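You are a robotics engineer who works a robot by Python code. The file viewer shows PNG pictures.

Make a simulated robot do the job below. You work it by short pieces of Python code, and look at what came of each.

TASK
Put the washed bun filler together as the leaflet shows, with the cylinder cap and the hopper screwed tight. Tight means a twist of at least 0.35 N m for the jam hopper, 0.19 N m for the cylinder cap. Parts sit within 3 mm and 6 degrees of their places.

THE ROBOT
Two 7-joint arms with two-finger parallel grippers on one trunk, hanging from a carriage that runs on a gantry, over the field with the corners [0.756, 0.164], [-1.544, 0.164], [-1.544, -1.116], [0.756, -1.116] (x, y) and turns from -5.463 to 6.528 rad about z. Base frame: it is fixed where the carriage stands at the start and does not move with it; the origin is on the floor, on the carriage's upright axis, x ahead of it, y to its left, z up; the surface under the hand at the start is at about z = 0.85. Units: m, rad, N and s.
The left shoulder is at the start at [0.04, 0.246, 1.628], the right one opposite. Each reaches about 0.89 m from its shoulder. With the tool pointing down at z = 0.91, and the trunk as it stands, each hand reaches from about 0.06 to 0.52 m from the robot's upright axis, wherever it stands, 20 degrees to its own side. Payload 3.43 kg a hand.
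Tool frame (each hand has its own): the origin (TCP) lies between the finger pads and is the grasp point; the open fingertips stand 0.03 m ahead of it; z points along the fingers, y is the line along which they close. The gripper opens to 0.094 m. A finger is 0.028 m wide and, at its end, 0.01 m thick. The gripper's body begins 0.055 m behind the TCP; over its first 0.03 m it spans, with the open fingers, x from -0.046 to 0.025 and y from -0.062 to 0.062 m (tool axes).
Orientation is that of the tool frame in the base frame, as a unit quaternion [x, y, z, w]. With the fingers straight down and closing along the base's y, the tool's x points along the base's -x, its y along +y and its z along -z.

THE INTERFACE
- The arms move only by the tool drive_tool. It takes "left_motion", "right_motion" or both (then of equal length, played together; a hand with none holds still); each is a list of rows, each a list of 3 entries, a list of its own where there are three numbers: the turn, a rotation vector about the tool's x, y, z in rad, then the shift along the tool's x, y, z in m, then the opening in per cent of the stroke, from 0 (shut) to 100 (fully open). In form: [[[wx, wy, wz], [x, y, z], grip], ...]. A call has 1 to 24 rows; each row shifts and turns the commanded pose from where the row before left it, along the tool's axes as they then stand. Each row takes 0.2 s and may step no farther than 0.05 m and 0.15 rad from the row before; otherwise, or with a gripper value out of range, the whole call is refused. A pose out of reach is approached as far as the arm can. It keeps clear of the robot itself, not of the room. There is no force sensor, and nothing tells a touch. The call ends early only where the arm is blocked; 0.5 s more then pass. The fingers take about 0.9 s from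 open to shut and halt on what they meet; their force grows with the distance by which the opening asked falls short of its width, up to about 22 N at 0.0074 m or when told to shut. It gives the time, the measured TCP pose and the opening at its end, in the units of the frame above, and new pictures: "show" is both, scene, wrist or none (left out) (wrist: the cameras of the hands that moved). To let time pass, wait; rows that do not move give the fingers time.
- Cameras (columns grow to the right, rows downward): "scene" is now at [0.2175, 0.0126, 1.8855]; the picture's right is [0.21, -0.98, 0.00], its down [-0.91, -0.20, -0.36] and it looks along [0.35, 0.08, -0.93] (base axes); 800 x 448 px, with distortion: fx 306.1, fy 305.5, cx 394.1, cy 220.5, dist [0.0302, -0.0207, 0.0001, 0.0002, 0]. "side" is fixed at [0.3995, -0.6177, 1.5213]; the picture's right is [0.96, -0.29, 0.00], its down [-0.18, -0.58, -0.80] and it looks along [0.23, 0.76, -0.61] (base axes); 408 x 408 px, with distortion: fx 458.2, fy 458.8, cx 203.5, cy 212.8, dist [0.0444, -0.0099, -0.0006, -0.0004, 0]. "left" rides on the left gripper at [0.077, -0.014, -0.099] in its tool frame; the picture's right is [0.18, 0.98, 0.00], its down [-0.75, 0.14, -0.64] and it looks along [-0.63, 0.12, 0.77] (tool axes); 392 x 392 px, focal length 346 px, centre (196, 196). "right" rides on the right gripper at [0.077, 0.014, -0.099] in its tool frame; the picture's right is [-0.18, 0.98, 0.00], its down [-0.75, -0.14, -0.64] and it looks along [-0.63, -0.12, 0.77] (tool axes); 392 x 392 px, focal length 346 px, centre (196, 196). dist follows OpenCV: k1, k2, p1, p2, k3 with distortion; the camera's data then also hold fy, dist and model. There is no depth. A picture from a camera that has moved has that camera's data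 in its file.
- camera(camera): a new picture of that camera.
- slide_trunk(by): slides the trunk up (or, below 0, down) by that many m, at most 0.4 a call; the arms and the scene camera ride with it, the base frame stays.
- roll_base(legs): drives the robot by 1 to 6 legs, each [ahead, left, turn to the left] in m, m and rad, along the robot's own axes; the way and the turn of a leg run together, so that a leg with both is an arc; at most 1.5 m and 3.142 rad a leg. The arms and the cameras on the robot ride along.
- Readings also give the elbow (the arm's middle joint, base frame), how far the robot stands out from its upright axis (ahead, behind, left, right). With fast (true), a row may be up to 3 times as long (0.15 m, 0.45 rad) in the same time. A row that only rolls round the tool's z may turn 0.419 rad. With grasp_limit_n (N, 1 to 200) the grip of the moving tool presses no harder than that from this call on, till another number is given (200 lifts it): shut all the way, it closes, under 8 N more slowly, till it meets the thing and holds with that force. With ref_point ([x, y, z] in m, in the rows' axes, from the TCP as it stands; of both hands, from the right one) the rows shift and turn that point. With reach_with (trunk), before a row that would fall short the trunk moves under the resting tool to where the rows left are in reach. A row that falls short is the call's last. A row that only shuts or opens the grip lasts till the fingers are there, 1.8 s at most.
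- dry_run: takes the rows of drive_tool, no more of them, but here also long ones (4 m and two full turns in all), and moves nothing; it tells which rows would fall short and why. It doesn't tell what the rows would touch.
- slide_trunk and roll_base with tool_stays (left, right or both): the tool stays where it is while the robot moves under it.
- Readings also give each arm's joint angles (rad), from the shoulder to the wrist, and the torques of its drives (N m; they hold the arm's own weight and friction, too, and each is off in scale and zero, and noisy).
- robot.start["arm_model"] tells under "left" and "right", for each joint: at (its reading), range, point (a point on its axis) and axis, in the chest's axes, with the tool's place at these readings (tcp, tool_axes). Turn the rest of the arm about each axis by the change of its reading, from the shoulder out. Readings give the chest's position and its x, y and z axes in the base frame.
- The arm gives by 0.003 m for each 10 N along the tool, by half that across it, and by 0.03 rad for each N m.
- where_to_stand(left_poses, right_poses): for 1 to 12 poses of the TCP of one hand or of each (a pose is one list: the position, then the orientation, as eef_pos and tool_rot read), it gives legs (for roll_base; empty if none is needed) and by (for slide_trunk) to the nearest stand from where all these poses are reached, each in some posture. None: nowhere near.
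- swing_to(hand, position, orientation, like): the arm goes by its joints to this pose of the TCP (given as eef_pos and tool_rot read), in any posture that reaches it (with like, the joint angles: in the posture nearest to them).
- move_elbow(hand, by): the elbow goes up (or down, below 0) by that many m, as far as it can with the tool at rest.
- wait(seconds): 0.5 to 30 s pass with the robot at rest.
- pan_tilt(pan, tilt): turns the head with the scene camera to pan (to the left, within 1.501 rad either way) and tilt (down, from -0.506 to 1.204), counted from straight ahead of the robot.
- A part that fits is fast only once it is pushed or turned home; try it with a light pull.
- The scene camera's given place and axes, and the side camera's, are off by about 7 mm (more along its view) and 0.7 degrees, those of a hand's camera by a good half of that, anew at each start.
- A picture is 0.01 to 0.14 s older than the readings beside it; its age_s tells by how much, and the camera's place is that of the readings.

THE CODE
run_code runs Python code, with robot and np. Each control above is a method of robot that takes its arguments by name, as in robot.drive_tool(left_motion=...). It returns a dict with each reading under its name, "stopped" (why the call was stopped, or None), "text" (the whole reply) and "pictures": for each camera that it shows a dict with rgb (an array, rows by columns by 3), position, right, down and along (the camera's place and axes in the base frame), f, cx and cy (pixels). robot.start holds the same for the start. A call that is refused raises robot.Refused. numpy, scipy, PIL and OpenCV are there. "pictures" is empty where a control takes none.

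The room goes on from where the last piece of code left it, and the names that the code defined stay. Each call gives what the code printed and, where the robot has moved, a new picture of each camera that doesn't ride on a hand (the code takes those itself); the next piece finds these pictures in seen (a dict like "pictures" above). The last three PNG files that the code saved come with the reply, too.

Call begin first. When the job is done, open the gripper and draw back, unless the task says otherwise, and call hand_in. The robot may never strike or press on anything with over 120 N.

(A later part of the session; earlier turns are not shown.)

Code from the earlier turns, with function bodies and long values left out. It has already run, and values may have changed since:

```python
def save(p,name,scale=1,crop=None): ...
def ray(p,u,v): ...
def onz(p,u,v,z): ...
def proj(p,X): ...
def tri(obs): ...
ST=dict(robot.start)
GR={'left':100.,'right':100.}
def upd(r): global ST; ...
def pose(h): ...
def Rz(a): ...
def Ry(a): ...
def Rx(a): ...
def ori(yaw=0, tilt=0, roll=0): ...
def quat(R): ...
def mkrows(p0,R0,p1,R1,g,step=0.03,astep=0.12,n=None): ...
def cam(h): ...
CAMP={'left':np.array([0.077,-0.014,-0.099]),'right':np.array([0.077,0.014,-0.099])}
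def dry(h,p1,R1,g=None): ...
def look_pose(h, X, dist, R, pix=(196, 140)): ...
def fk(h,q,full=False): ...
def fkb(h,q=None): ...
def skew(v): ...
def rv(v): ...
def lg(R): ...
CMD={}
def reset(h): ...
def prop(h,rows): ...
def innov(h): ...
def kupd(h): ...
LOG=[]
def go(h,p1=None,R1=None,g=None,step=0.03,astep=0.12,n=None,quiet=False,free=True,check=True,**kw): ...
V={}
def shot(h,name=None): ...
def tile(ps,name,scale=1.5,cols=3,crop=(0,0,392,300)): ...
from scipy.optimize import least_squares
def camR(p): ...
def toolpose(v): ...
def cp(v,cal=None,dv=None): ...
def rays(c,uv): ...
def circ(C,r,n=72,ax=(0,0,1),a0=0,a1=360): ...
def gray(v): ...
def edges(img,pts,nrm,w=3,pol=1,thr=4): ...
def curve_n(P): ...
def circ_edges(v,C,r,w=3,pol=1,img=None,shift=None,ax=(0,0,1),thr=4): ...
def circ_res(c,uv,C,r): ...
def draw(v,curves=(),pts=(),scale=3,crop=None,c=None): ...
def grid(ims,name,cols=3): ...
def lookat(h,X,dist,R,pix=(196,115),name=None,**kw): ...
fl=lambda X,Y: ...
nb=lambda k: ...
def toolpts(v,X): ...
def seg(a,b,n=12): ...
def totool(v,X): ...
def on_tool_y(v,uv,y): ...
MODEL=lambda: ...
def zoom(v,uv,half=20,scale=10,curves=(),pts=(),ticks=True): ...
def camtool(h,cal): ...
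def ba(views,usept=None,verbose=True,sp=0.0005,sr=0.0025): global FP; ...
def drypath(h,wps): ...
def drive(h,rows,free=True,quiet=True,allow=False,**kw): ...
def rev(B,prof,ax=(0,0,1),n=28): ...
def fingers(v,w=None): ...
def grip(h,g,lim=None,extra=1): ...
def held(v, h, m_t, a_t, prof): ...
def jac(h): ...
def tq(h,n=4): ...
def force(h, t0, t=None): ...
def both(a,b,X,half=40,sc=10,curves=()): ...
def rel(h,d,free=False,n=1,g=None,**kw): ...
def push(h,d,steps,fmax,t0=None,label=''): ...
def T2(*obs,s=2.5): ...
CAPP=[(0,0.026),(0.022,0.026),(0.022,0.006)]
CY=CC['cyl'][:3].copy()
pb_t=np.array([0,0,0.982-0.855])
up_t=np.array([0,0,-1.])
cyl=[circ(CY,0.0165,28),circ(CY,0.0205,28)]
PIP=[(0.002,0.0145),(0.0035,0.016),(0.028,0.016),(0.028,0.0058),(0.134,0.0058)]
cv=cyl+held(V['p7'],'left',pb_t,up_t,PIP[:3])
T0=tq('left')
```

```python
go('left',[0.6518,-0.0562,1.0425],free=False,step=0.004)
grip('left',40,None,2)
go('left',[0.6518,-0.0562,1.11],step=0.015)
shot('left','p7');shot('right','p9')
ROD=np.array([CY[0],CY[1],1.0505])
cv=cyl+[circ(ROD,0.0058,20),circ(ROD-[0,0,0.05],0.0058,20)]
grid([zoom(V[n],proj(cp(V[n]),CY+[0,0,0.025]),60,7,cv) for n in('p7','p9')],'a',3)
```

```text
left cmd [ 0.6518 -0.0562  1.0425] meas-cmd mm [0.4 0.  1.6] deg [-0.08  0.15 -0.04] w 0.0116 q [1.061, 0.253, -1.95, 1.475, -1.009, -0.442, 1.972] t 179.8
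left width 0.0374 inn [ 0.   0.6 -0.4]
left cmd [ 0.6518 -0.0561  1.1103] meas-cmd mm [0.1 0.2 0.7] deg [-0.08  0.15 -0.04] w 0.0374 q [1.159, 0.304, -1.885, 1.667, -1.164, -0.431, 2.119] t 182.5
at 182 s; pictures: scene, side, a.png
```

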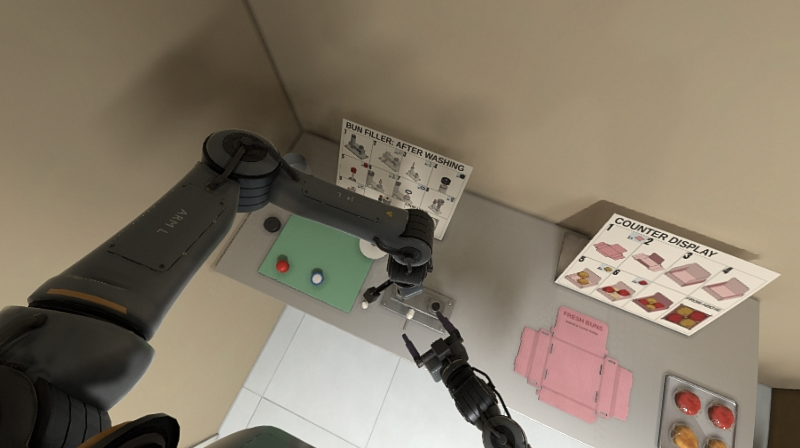

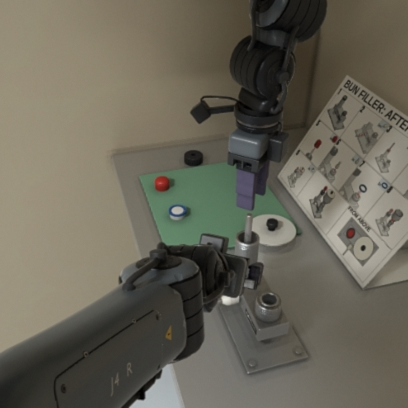

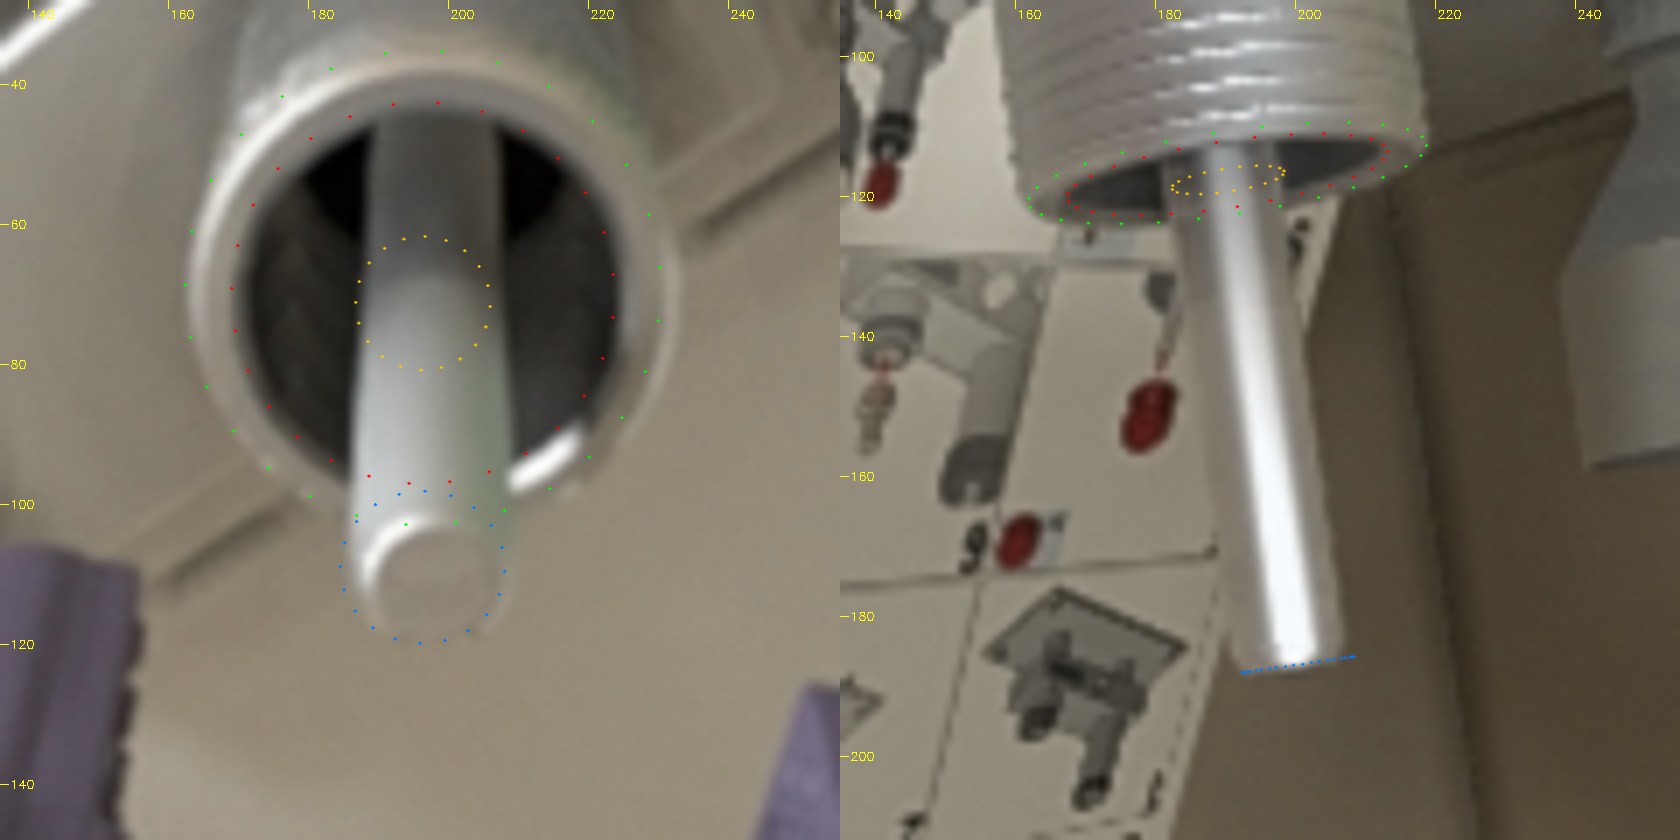

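```python
OBS_CY=(CMD['right'][0].copy(),CMD['right'][1].copy())
go('right',[0.52,-0.24,1.08])
go('left',[0.66,0.08,1.11],ori(-30),g=80)
go('left',[0.68,0.30,1.03],ori(0))
def trunk(by,stay='both'):
    r=upd(robot.slide_trunk(by=by,tool_stays=stay));print('trunk',r['stopped'],r['chest position'],r['left_elbow'],r['left_joint angles'],r['right_joint angles'])
    reset('left');reset('right')
    if r['stopped']: raise RuntimeError(r['text'])
trunk(-0.12)
CP=np.array([0.6982,0.460,0.8505])
print(drypath('left',[([CP[0],CP[1],0.97],ori(10),5),([CP[0],CP[1],0.88],ori(10),3)]))
go('left',[CP[0],CP[1]-0.03,0.99],ori(10),step=0.02);print(ST['left_elbow'],ST['stands out'])
go('left',[CP[0],CP[1],0.94],ori(10),step=0.015);print(ST['left_elbow'],ST['stands out'])
shot('left','c0');grid([draw(V['c0'],rev(CP,CAPP),[],3)],'a')
```

```text
right cmd [ 0.5204 -0.2398  1.0804] meas-cmd mm [1.1 0.5 1. ] deg [-0.03  0.08  0.07] w 0.094 q [-0.403, 0.899, -0.827, 1.97, 0.003, -0.138, 0.257] t 183.7
left cmd [0.6594 0.0798 1.1103] meas-cmd mm [-1.6 -0.5  0.8] deg [-0.03 -0.11  0.09] w 0.0752 q [1.182, 0.681, -1.911, 1.822, -1.058, -0.433, 2.126] t 185.2
left cmd [0.6805 0.3    1.0303] meas-cmd mm [0.6 0.  0.5] deg [ 0.11 -0.   -0.34] w 0.0752 q [1.019, 0.983, -1.902, 1.436, -0.744, -0.197, 1.986] t 187.3
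trunk None [0.3006, -0.1115, 1.5095] [0.4831, 0.4391, 1.4514] [1.248, 1.185, -1.864, 1.765, -1.005, -0.229, 2.103] [-0.471, 1.136, -0.766, 2.363, 0.052, -0.339, 0.372]
every row is in reach
left cmd [0.6975 0.43   0.99  ] meas-cmd mm [-1.4  0.1 -0. ] deg [-0.1  -0.12 -0.13] w 0.0752 q [1.141, 1.194, -1.84, 1.346, -0.883, -0.01, 1.911] t 191.5
[0.4759, 0.4408, 1.4387] [0.445, 0.094, 0.618, 0.622]
left cmd [0.6981 0.46   0.9398] meas-cmd mm [-0.5  0.1 -0.4] deg [ 0.01 -0.11 -0.13] w 0.0752 q [1.073, 1.079, -1.927, 1.103, -0.749, 0.117, 1.862] t 192.8
[0.5008, 0.4226, 1.4088] [0.446, 0.094, 0.626, 0.623]
at 193 s; pictures: scene, side, a.png
```

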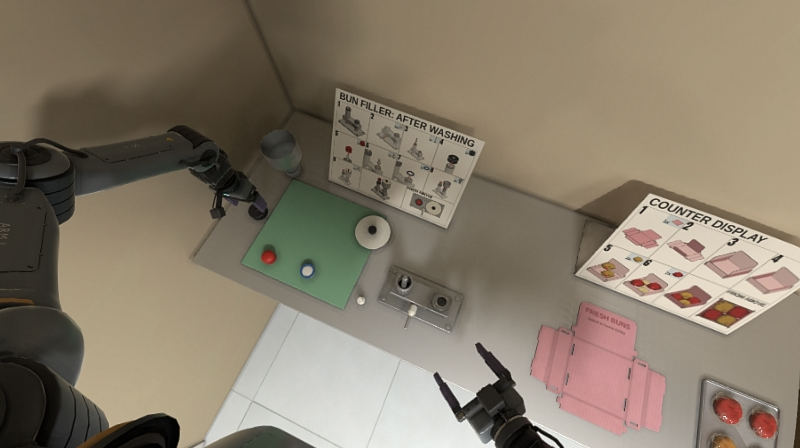

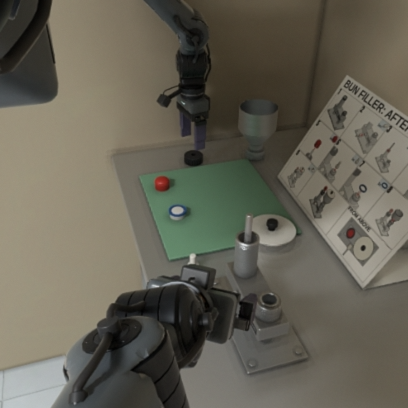

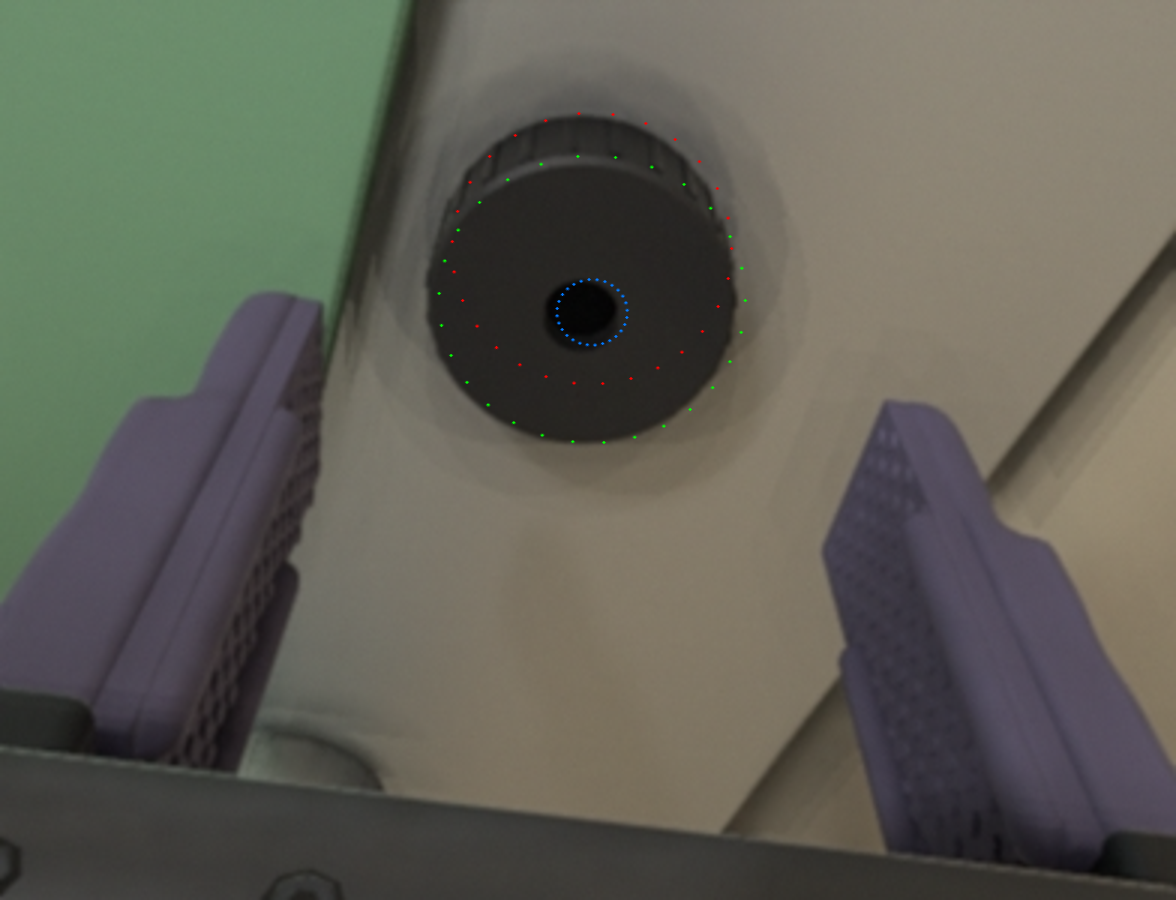

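```python
c=onz(cp(V['c0']),582/3,314.5/3,0.8725);print(c)
CP[:2]=c[:2];CAPP=[(0,0.026),(0.021,0.026),(0.022,0.0065)]
go('left',[CP[0],CP[1],0.905],ori(10),g=72,step=0.012)
shot('left','c1')
def fitcirc(v,C,r,pol=0,w=4,img=None,arc=None,fixr=True,thr=4):
    C=np.array(C,float)
    for it in range(3):
        X=circ(C,r,90);P=proj(cp(v),X);N=curve_n(P)
        if arc is not None:
            m=arc(P,N);P=P[m];N=N[m]
        E=edges(gray(v) if img is None else img,P,N,w if it==0 else 2,pol,thr)
        s=least_squares(lambda x:circ_res(cp(v),E,[x[0],x[1],C[2]],r if fixr else x[2]),[C[0],C[1],r],loss='soft_l1',f_scale=0.5,x_scale=0.001)
        C[:2]=s.x[:2]
        if not fixr: r=s.x[2]
    return C,r,E,float(np.std(s.fun))
C,r_,E,sd=fitcirc(V['c1'],CP+[0,0,0.021],0.026,1,arc=lambda P,N:N[:,1]>-0.2,fixr=False);print(C,r_,sd,totool(V['c1'],C))
grid([draw(V['c1'],rev(CP,CAPP),[E],3)],'a')
```

```text
[0.6991 0.4585 0.8725]
left cmd [0.6987 0.4585 0.9051] meas-cmd mm [-1.4 -0.1  0.3] deg [ 0.01 -0.11 -0.13] w 0.0673 q [0.99, 0.991, -1.918, 0.974, -0.689, 0.157, 1.859] t 193.9
[0.699  0.4591 0.8715] 0.02630698931132616 0.26958829160095343 [-0.0007  0.0006  0.0337]
at 194 s; pictures: scene, side, a.png
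```

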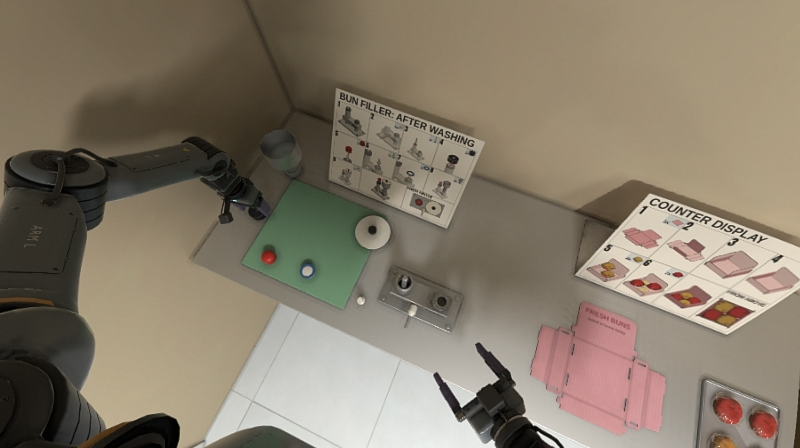

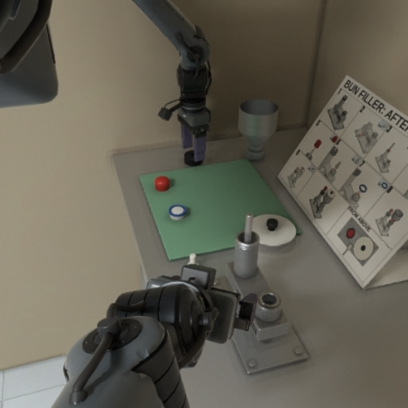

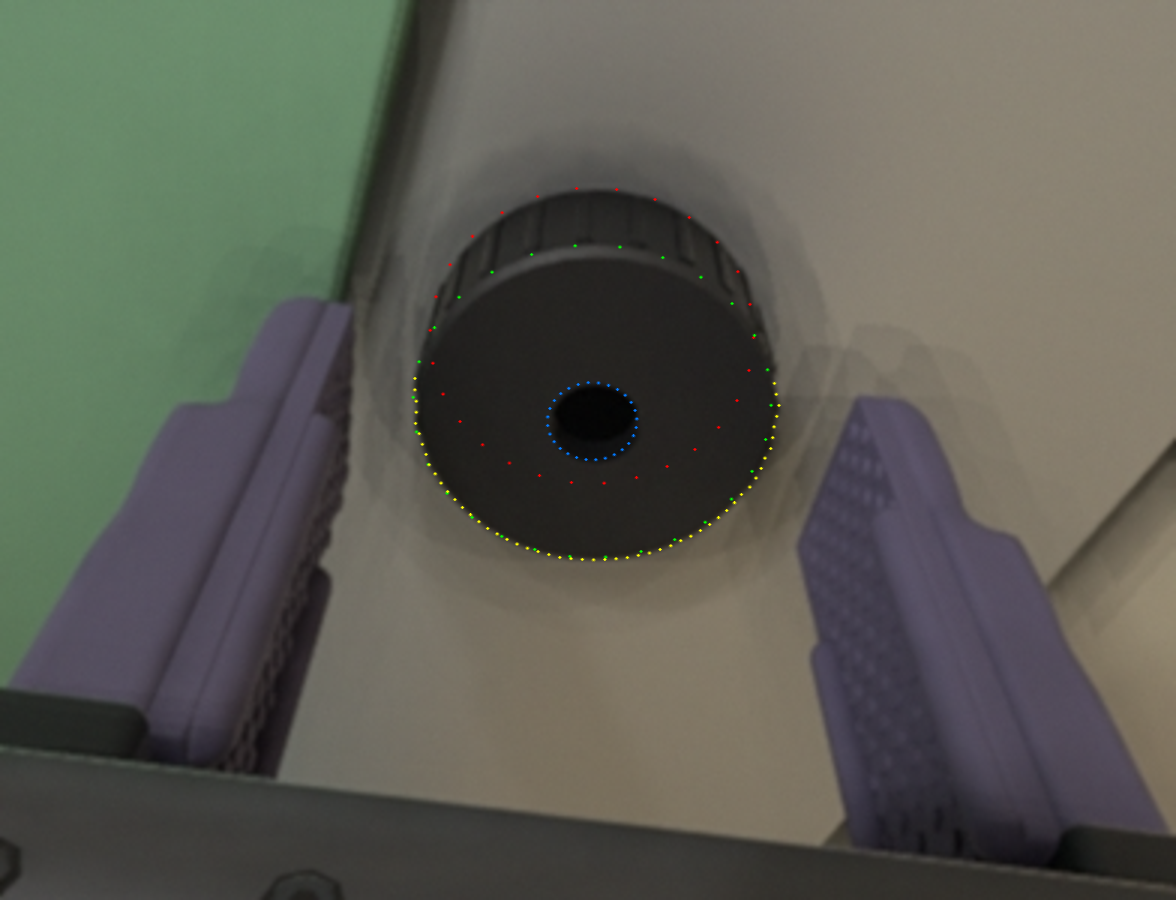

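```python
d=CMD['left'][1]@np.array([-0.0006,0.0005,0]);rel('left',[d[0],d[1],-0.021],n=3,free=True)
grip('left',0,6,4);grip('left',0,200,2)
zg=CMD['left'][0][2];print(zg)
rel('left',[0,0,0.03],n=3,free=True)
shot('left','c2')
Ct=toolpts(V['c2'],[0,0,zg-0.8715])
C,r_,E,sd=fitcirc(V['c2'],Ct,0.0263,1,arc=lambda P,N:N[:,1]>0.4);cap_t=totool(V['c2'],C)+[0,0,0.021];print(cap_t,sd)
grid([draw(V['c2'],held(V['c2'],'left',cap_t,up_t,CAPP),[E],3)],'a')
go('left',[0.69,0.40,1.0],step=0.02)
go('left',[0.68,0.30,1.03],ori(0))
trunk(0.12)
go('left',[0.67,0.1,1.11],ori(-20))
Rc=ori(-30)
go('left',[0.652,-0.0563,1.11],Rc)
```

```text
left width 0.0532 inn [ 1.8 -6.1  3.5]
left width 0.0525 inn [ 1.8 -6.1  3.5]
0.8850491081985963
[0.0019 0.0002 0.0346] 0.572937904001475
left cmd [0.69   0.3998 0.9998] meas-cmd mm [-0.  -0.7 -0.6] deg [ 0.08 -0.04  0.21] w 0.0526 q [1.175, 1.215, -1.852, 1.471, -0.909, -0.075, 1.998] t 201.5
left cmd [0.6798 0.2999 1.0295] meas-cmd mm [-0.5 -0.1 -1.5] deg [ 0.23  0.11 -0.11] w 0.0526 q [1.25, 1.183, -1.862, 1.763, -1.014, -0.227, 2.103] t 202.7
trunk None [0.301, -0.1104, 1.6263] [0.5188, 0.4015, 1.5074] [1.031, 0.977, -1.923, 1.433, -0.738, -0.192, 2.0] [-0.391, 0.906, -0.846, 1.972, 0.014, -0.138, 0.262]
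left cmd [0.6707 0.1008 1.1107] meas-cmd mm [1.  1.3 1. ] deg [-0.13 -0.09  0.19] w 0.0526 q [1.154, 0.733, -1.862, 1.787, -1.059, -0.421, 2.213] t 207.1
left cmd [ 0.6513 -0.0571  1.111 ] meas-cmd mm [-1.1 -1.8  1.9] deg [-0.06 -0.22 -0.13] w 0.0526 q [1.134, 0.311, -1.847, 1.669, -1.196, -0.454, 2.372] t 208.7
at 209 s; pictures: scene, side, a.png
```

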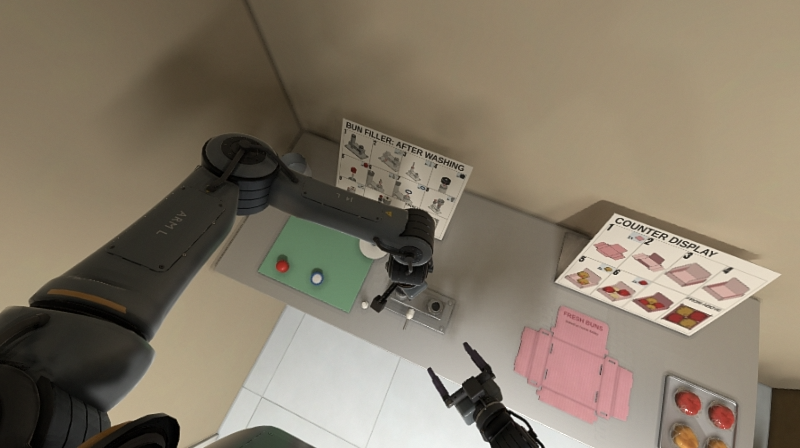

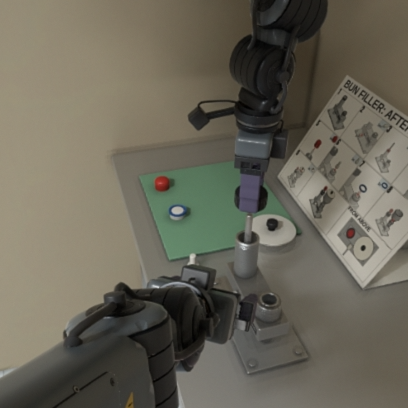

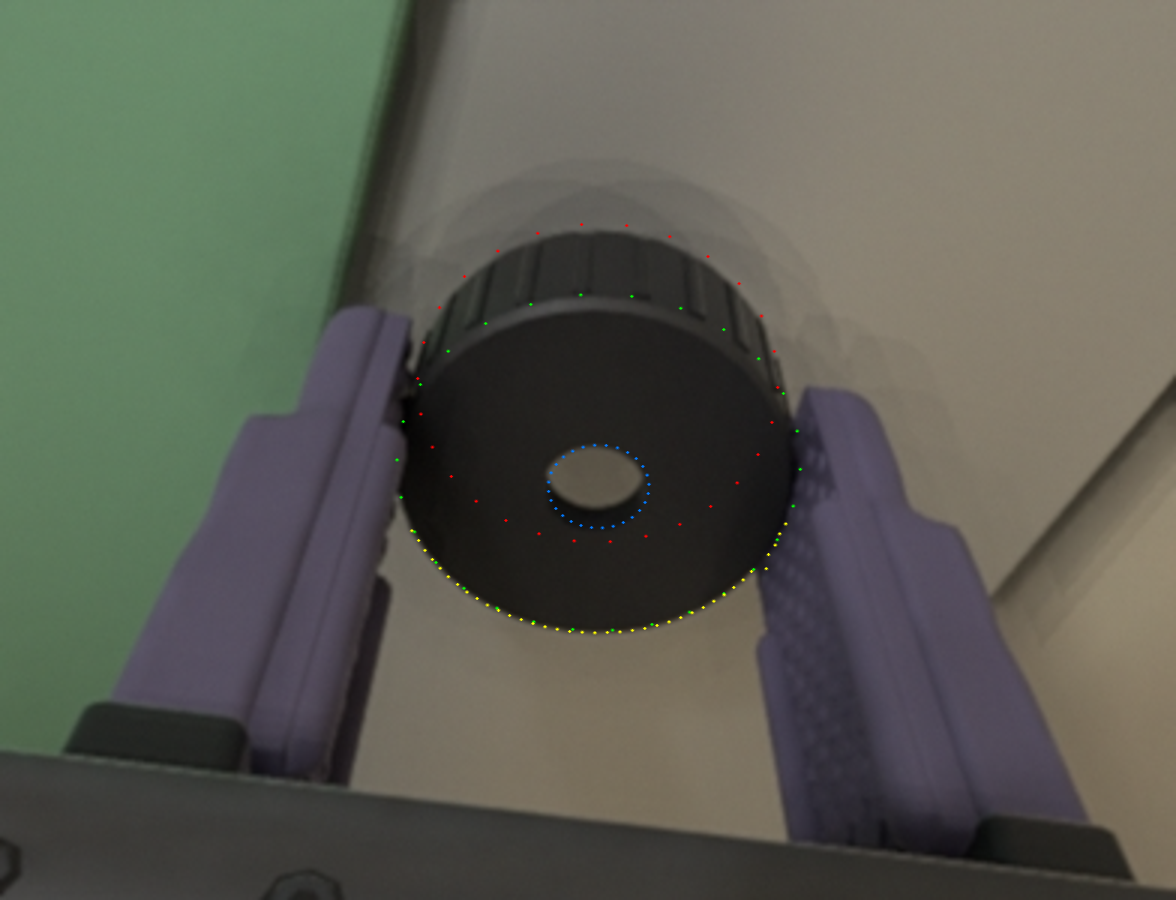

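```python
for l in LOG[-14:-3]: print(l[0],l[1],np.round(l[2][:3]*1000,1),np.round(np.degrees(l[2][3:]),1),l[3],l[4])
R=ori(70,58);t=look_pose('right',[CY[0],CY[1],1.05],0.27,R,(196,135));print(t,t+R@CAMP['right'])
go('right',t,R)
go('left',[0.652,-0.0563,1.097],Rc,step=0.007)
shot('left','c3');shot('right','c4')
rod=[circ(ROD,0.0058,20)]
cv=cyl+rod+held(V['c3'],'left',cap_t,up_t,CAPP)+[fingers(V['c3'])]
grid([zoom(V[n],proj(cp(V[n]),ROD+[0,0,0.01]),80,5,c) for c in(cv,()) for n in('c3','c4')],'a',2)
```

```text
right [ 0.52 -0.24  1.08] [1.1 0.5 1. ] [-0.   0.1  0.1] [-0.403, 0.899, -0.827, 1.97, 0.003, -0.138, 0.257] [0.43, 6.77, 2.08, 7.8, 0.38, 0.98, 0.22]
left [0.66 0.08 1.11] [-1.6 -0.5  0.8] [-0.  -0.1  0.1] [1.182, 0.681, -1.911, 1.822, -1.058, -0.433, 2.126] [15.04, 1.35, 6.2, 4.02, -0.14, -0.09, 0.27]
left [0.68 0.3  1.03] [0.6 0.  0.5] [ 0.1 -0.  -0.3] [1.019, 0.983, -1.902, 1.436, -0.744, -0.197, 1.986] [12.55, 5.9, 5.65, 2.15, -0.03, -0.09, 0.26]
left [0.6982 0.43   0.99  ] [-1.4  0.1 -0. ] [-0.1 -0.1 -0.1] [1.141, 1.194, -1.84, 1.346, -0.883, -0.01, 1.911] [11.64, 5.84, 5.81, 0.35, -0.01, -0.08, 0.3]
left [0.6982 0.46   0.94  ] [-0.5  0.1 -0.4] [ 0.  -0.1 -0.1] [1.073, 1.079, -1.927, 1.103, -0.749, 0.117, 1.862] [12.11, 7.46, 5.04, -0.34, -0.03, -0.09, 0.29]
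left [0.6991 0.4585 0.905 ] [-1.4 -0.1  0.3] [ 0.  -0.1 -0.1] [0.99, 0.991, -1.918, 0.974, -0.689, 0.157, 1.859] [13.42, 8.83, 3.87, -0.24, -0.02, -0.12, 0.27]
left [0.6992 0.459  0.8841] [-0.5  1.4  3.9] [-0.6  0.3 -0.1] [0.944, 0.929, -1.916, 0.86, -0.663, 0.213, 1.843] [12.0, 7.85, 2.7, -0.96, 0.6, -0.53, 0.31]
left [0.699  0.4593 0.885 ] [ 1.8 -6.1  3.5] [-1.4 -0.2 -0.3] [0.942, 0.929, -1.911, 0.867, -0.663, 0.22, 1.84] [9.96, 11.56, 1.23, -4.23, 0.42, -2.24, 0.41]
left [0.699  0.4593 0.885 ] [ 1.8 -6.1  3.5] [-1.3 -0.1 -0.3] [0.942, 0.929, -1.909, 0.867, -0.665, 0.218, 1.843] [10.52, 11.83, 1.69, -4.04, 0.58, -2.21, 0.49]
left [0.699  0.4593 0.915 ] [ 1.3 -0.2  0.3] [ 0.1 -0.1  0.3] [1.0, 1.011, -1.892, 0.997, -0.724, 0.138, 1.848] [13.24, 8.12, 4.13, -0.6, -0.12, 0.07, 0.28]
left [0.69 0.4  1.  ] [-0.  -0.7 -0.6] [ 0.1 -0.   0.2] [1.175, 1.215, -1.852, 1.471, -0.909, -0.075, 1.998] [11.46, 5.3, 6.4, 1.19, -0.06, 0.04, 0.25]
[ 0.591  -0.1875  1.075 ] [ 0.5352 -0.2999  1.0621]
right cmd [ 0.5902 -0.1863  1.0746] meas-cmd mm [-1.4  2.  -0.7] deg [0.22 0.26 0.14] w 0.094 q [-0.061, 0.768, -0.892, 1.759, -0.344, 0.012, 0.269] t 209.7
left cmd [ 0.6521 -0.056   1.0968] meas-cmd mm [ 0.2  1.  -0.6] deg [-0.14 -0.08 -0.02] w 0.0526 q [1.124, 0.304, -1.876, 1.63, -1.147, -0.452, 2.339] t 210.9
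at 211 s; pictures: scene, side, a.png
```

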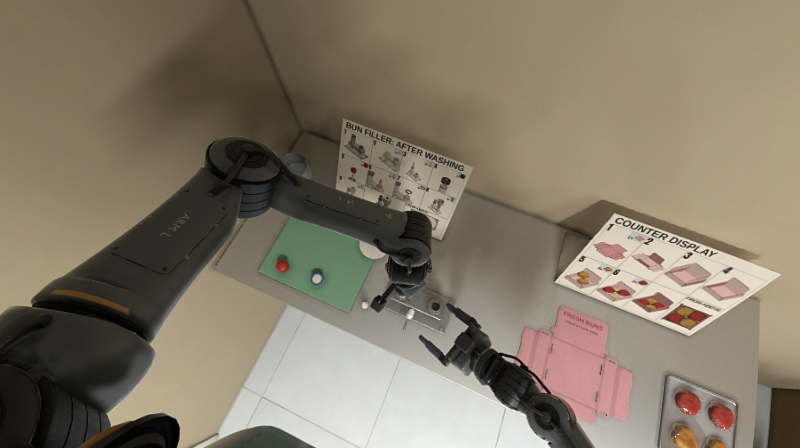

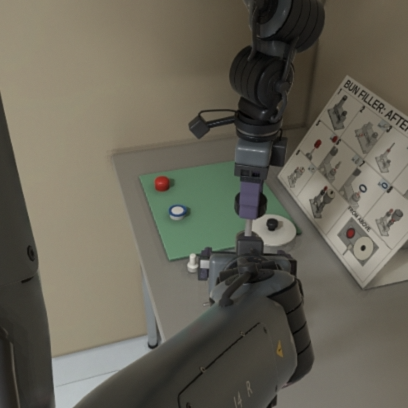

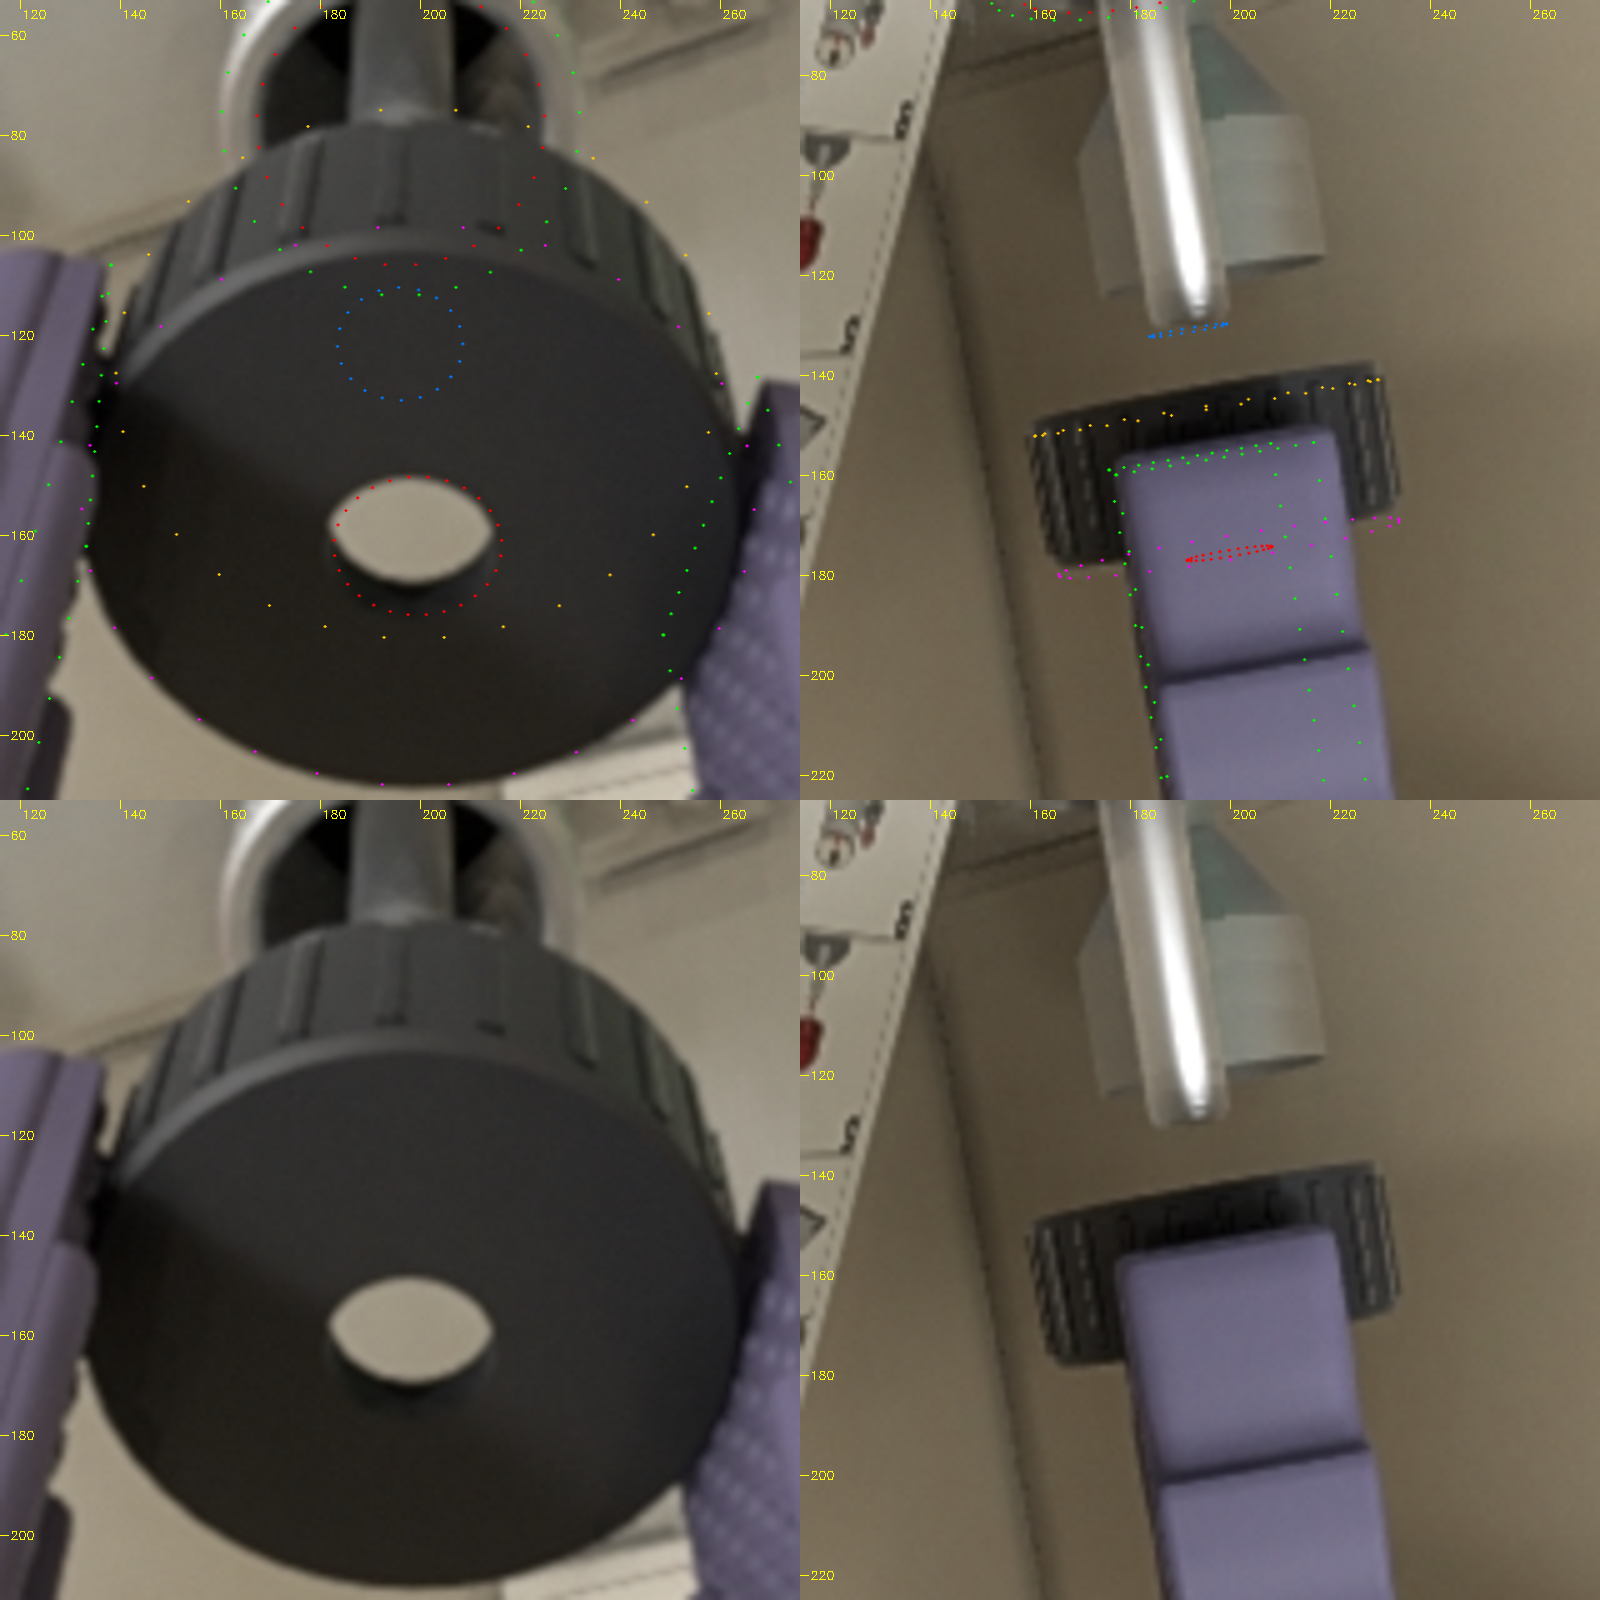

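```python
cap_t=np.array([0.0019,-0.0002,0.0346])
rel('left',[0.0004,-0.0009,-0.018],n=3)
shot('right','c4');shot('left','c3')
T0=tq('left')
push('left',[0,0,-0.003],8,6,T0)
shot('left','c5');shot('right','c6')
grid([zoom(V[n],proj(cp(V[n]),ROD+[0,0,-0.01]),80,4) for n in('c3','c4','c5','c6')],'a',2)
```

```text
0 cmd [ 0.6525 -0.0569  1.0758] inn [-0.5  0.1 -1. ] F [ 0.2 -0.3 -0.6] w 0.0526
1 cmd [ 0.6525 -0.0569  1.0728] inn [0.6 1.2 0.1] F [ 0.2 -0.4 -2.2] w 0.0526
2 cmd [ 0.6525 -0.0569  1.0698] inn [-0.3  1.1 -0.2] F [ 0.3 -0.3 -0.2] w 0.0526
3 cmd [ 0.6525 -0.0569  1.0668] inn [-0.2  0.9 -0.7] F [ 0.1 -0.4 -0.5] w 0.0526
4 cmd [ 0.6525 -0.0569  1.0638] inn [-0.9  0.2 -0.1] F [ 0.2 -0.3 -1.6] w 0.0526
5 cmd [ 0.6525 -0.0569  1.0608] inn [0.  1.6 0.5] F [-0.1 -0.5 -1.3] w 0.0526
6 cmd [ 0.6525 -0.0569  1.0578] inn [-0.6  0.5  1.9] F [ 0.1 -0.4 -1.7] w 0.0526
7 cmd [ 0.6525 -0.0569  1.0548] inn [-0.5 -0.6  1.8] F [ 0.1 -0.3 -1.4] w 0.0526
at 219 s; pictures: scene, side, a.png
```

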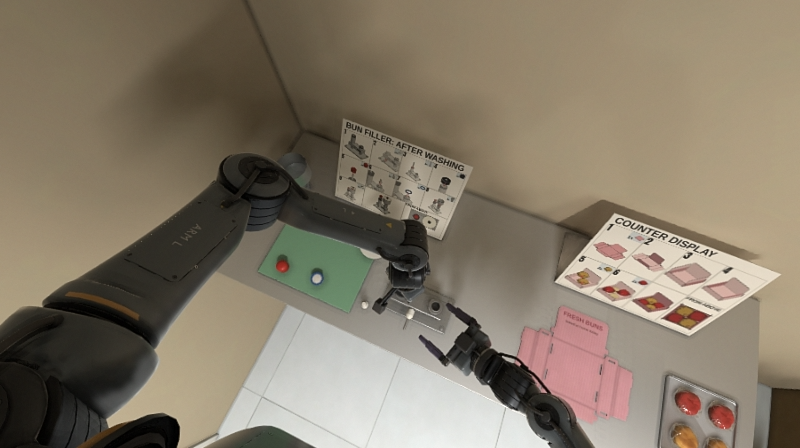

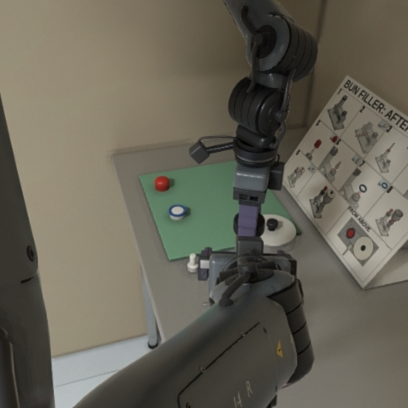

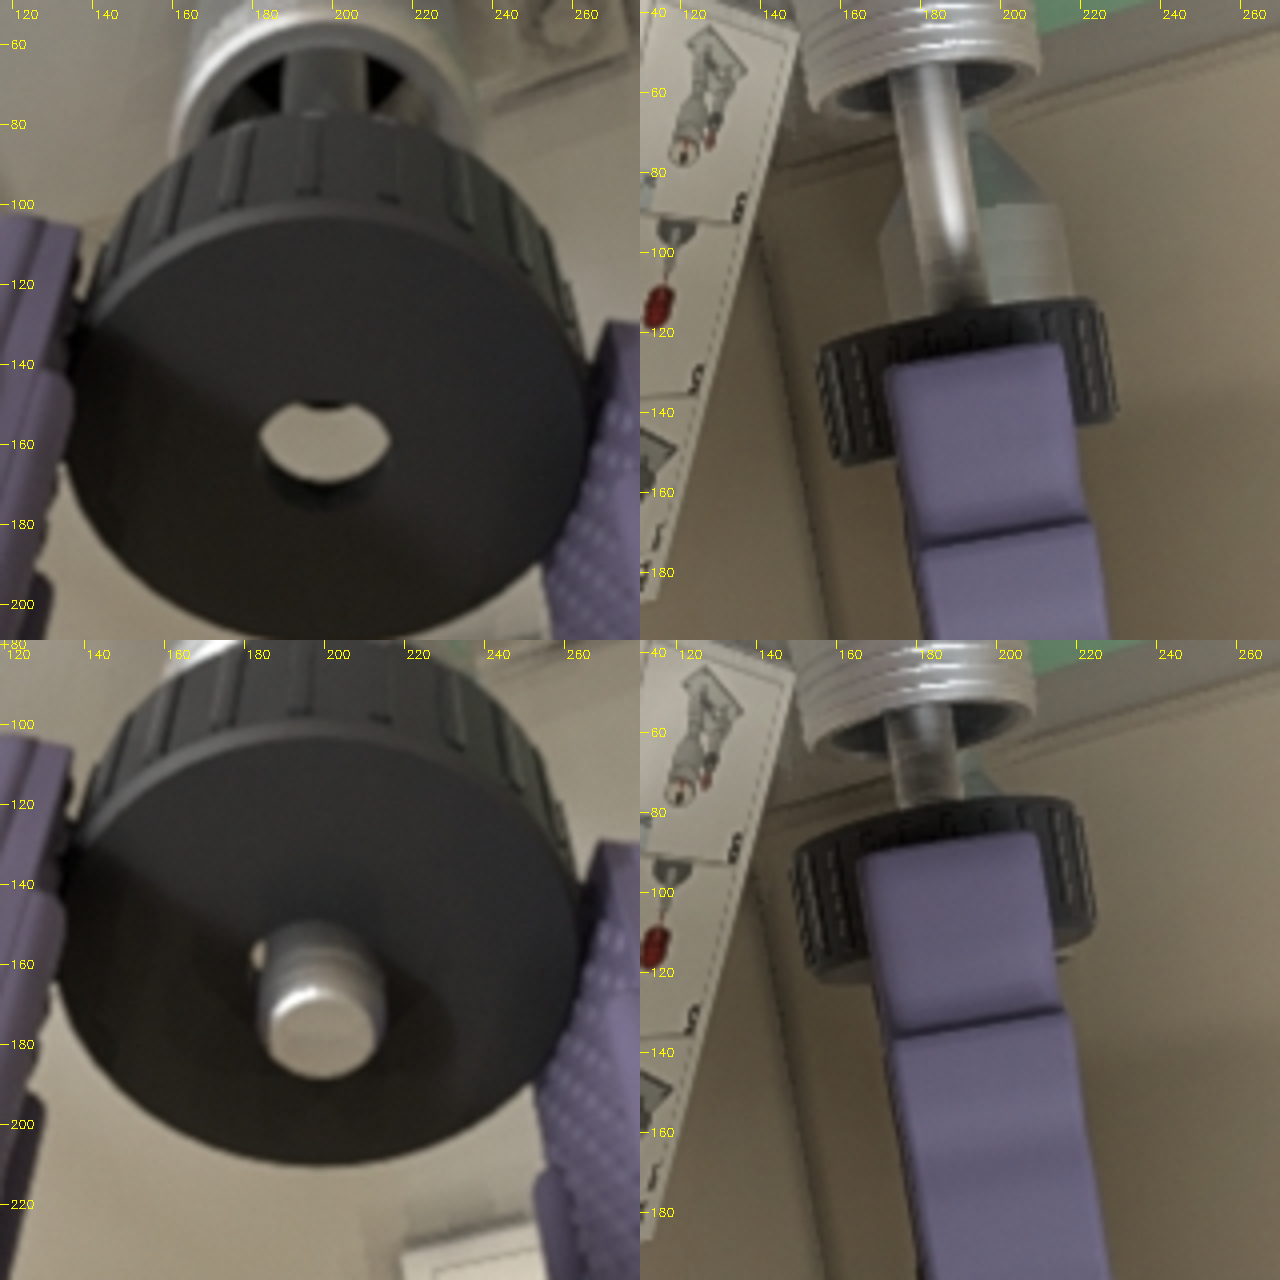

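```python
rel('left',[0.0001,0.0002,-0.016],n=4)
T0=tq('left');print(T0)
push('left',[0,0,-0.0015],16,5,T0)
shot('left','c5');shot('right','c6')
grid([draw(V['c5'],[],[],2.5),zoom(V['c6'],proj(cp(V['c6']),CY+[0,0,0.005]),55,7,cyl)],'a',2)
```

```text
[15.4425 -2.12    6.335   4.3325 -0.0425 -0.0225  0.2775]
0 cmd [ 0.6526 -0.0567  1.0373] inn [ 0.9  1.3 -0.3] F [-0.  -0.2 -0.4] w 0.0526
1 cmd [ 0.6526 -0.0567  1.0358] inn [-1.2 -0.4  0.3] F [ 0.2 -0.4 -1.9] w 0.0526
2 cmd [ 0.6526 -0.0567  1.0343] inn [-1.5 -0.2  0.3] F [ 0.6 -0.3 -1.8] w 0.0526
3 cmd [ 0.6526 -0.0567  1.0328] inn [0.2 0.1 0.4] F [ 0.2 -0.4 -0.6] w 0.0526
4 cmd [ 0.6526 -0.0567  1.0313] inn [ 0.3 -0.1  0.4] F [ 0.1 -0.2 -0.9] w 0.0526
5 cmd [ 0.6526 -0.0567  1.0298] inn [-0.9  0.2  1.2] F [0.2 0.2 0.1] w 0.0526
6 cmd [ 0.6526 -0.0567  1.0283] inn [-0.5 -0.3  1.3] F [ 2.1 -1.6 -4.3] w 0.0521
7 cmd [ 0.6526 -0.0567  1.0268] inn [-0.5 -0.3  2.8] F [ 4.1 -2.8 -9. ] w 0.0521
at 226 s; pictures: scene, side, a.png
```

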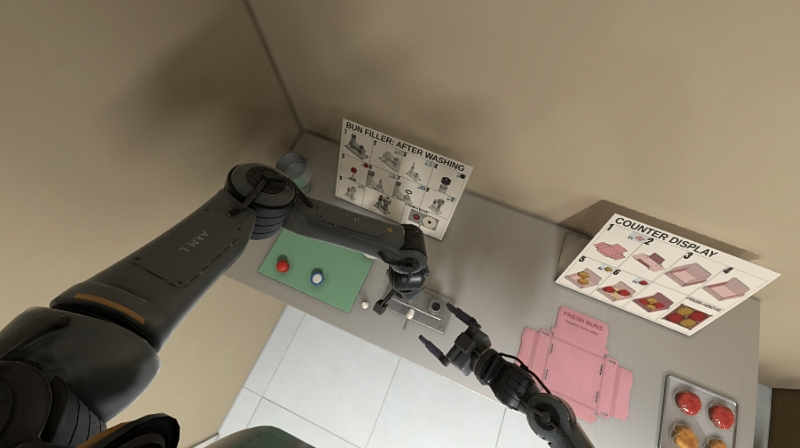

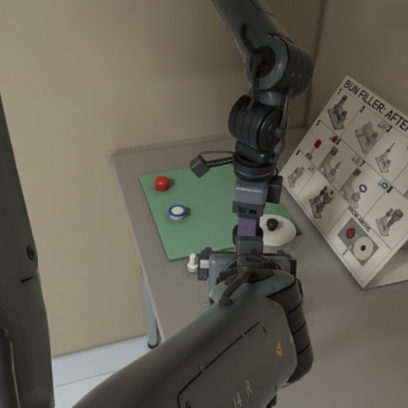

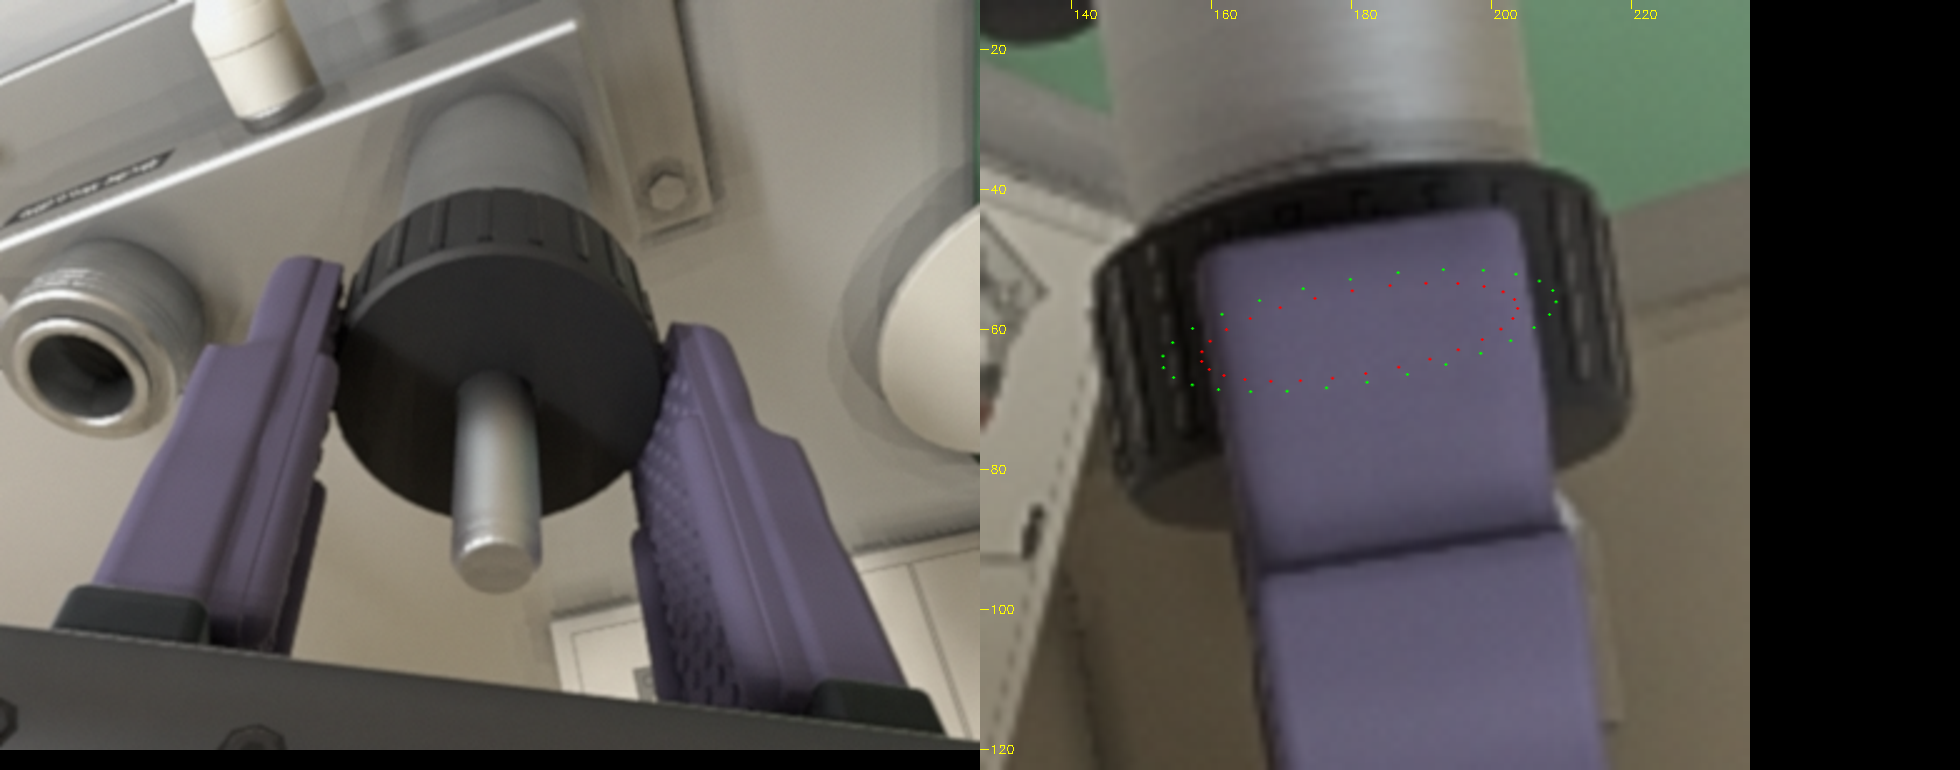

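```python
OBS2=(CMD['right'][0].copy(),CMD['right'][1].copy())
go('right',OBS2[0]+[-0.025,-0.05,0.0])
def turn(h,deg,axis_t,dxyz=(0,0,0),n=None,**kw):
    # turn clockwise (seen from above) about the vertical through tool point axis_t
    p,R,_=CMD[h];A=p+R@np.array(axis_t);n=n or max(1,int(np.ceil(abs(deg)/8)));rows=[];pp,Rr=p,R
    for i in range(1,n+1):
        Q=Rz(-deg*i/n);R1=Q@R;p1=A+Q@(p-A)+np.array(dxyz)*i/n
        rows+=mkrows(pp,Rr,p1,R1,GR[h],n=1);pp,Rr=p1,R1
    return drive(h,rows,free=False,**kw)
def status(h,r,T0):
    F=force(h,T0);t=np.array(ST[h+'_joint torques'])
    print('z %.4f'%pose(h)[0][2],'cmdz %.4f'%CMD[h][0][2],'inn',np.round(r['inn'][:3]*1000,1),'rot',np.round(np.degrees(r['inn'][3:]),1),'F',np.round(F,1),'t7 %.2f'%(t[6]-T0[6]),'q7',ST[h+'_joint angles'][6],'w',ST[h+'_gripper_width'])
    return F,t[6]-T0[6]
ax_c=np.array([0.0017,-0.0002,0])
r=rel('left',[-0.0003,0.0002,0.001]);F,t7=status('left',r,T0)
tot=0
for i in range(8):
    dz=float(np.clip(-(F[2]+5)*0.0002,-0.0008,0.0008))
    r=turn('left',15,ax_c,(0,0,dz-0.0001));tot+=15;print(tot,end=' ');F,t7=status('left',r,T0)
    if abs(t7)>0.3 or np.linalg.norm(F)>20: break
shot('left','c5');shot('right','c6')
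grid([draw(V['c5'],[],[],2.5),zoom(V['c6'],proj(cp(V['c6']),CY+[0,0,0.005]),55,7,cyl)],'a',2)
```

```text
right cmd [ 0.5651 -0.2361  1.075 ] meas-cmd mm [-0.2  0.7  1.1] deg [ 0.02 -0.   -0.23] w 0.094 q [-0.15, 0.89, -0.859, 1.796, -0.3, 0.11, 0.262] t 226.7
z 1.0297 cmdz 1.0278 inn [-0.2 -0.5  1.9] rot [-0.1  0.1 -0.3] F [ 1.1 -1.7 -4.9] t7 0.03 q7 2.187 w 0.0521
15 z 1.0295 cmdz 1.0277 inn [-0.1 -0.3  1.8] rot [0.1 0.1 0.1] F [ 0.8 -0.4 -3.5] t7 -0.08 q7 1.963 w 0.0521
30 z 1.0294 cmdz 1.0273 inn [-0.1 -0.3  2.1] rot [ 0.1  0.1 -0.1] F [ 1.7 -1.1 -6.7] t7 -0.07 q7 1.745 w 0.0521
45 z 1.0280 cmdz 1.0276 inn [-0.5  0.4  0.4] rot [0.1 0.1 0.1] F [ 1.5 -0.8 -5.6] t7 -0.07 q7 1.525 w 0.0521
60 z 1.0279 cmdz 1.0276 inn [-0.5  0.4  0.3] rot [0.1 0.1 0.1] F [ 1.8 -0.7 -5.6] t7 -0.10 q7 1.312 w 0.0521
75 z 1.0296 cmdz 1.0276 inn [0.3 0.4 2. ] rot [ 0.1  0.1 -0.3] F [ 2.9  0.2 -6.5] t7 0.00 q7 1.063 w 0.0521
90 z 1.0295 cmdz 1.0278 inn [0.4 0.5 1.7] rot [ 0.2  0.1 -0.2] F [ 2.  -1.1 -6.4] t7 -0.07 q7 0.789 w 0.0521
105 z 1.0274 cmdz 1.0280 inn [-0.2  0.3 -0.6] rot [ 0.  -0.  -0.3] F [ 3.1  0.1 -4.6] t7 -0.09 q7 0.524 w 0.0521
120 z 1.0273 cmdz 1.0278 inn [-0.2  0.3 -0.5] rot [ 0.1 -0.  -0.1] F [ 1.  -0.1 -4. ] t7 0.01 q7 0.276 w 0.0521
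at 233 s; pictures: scene, side, a.png
```

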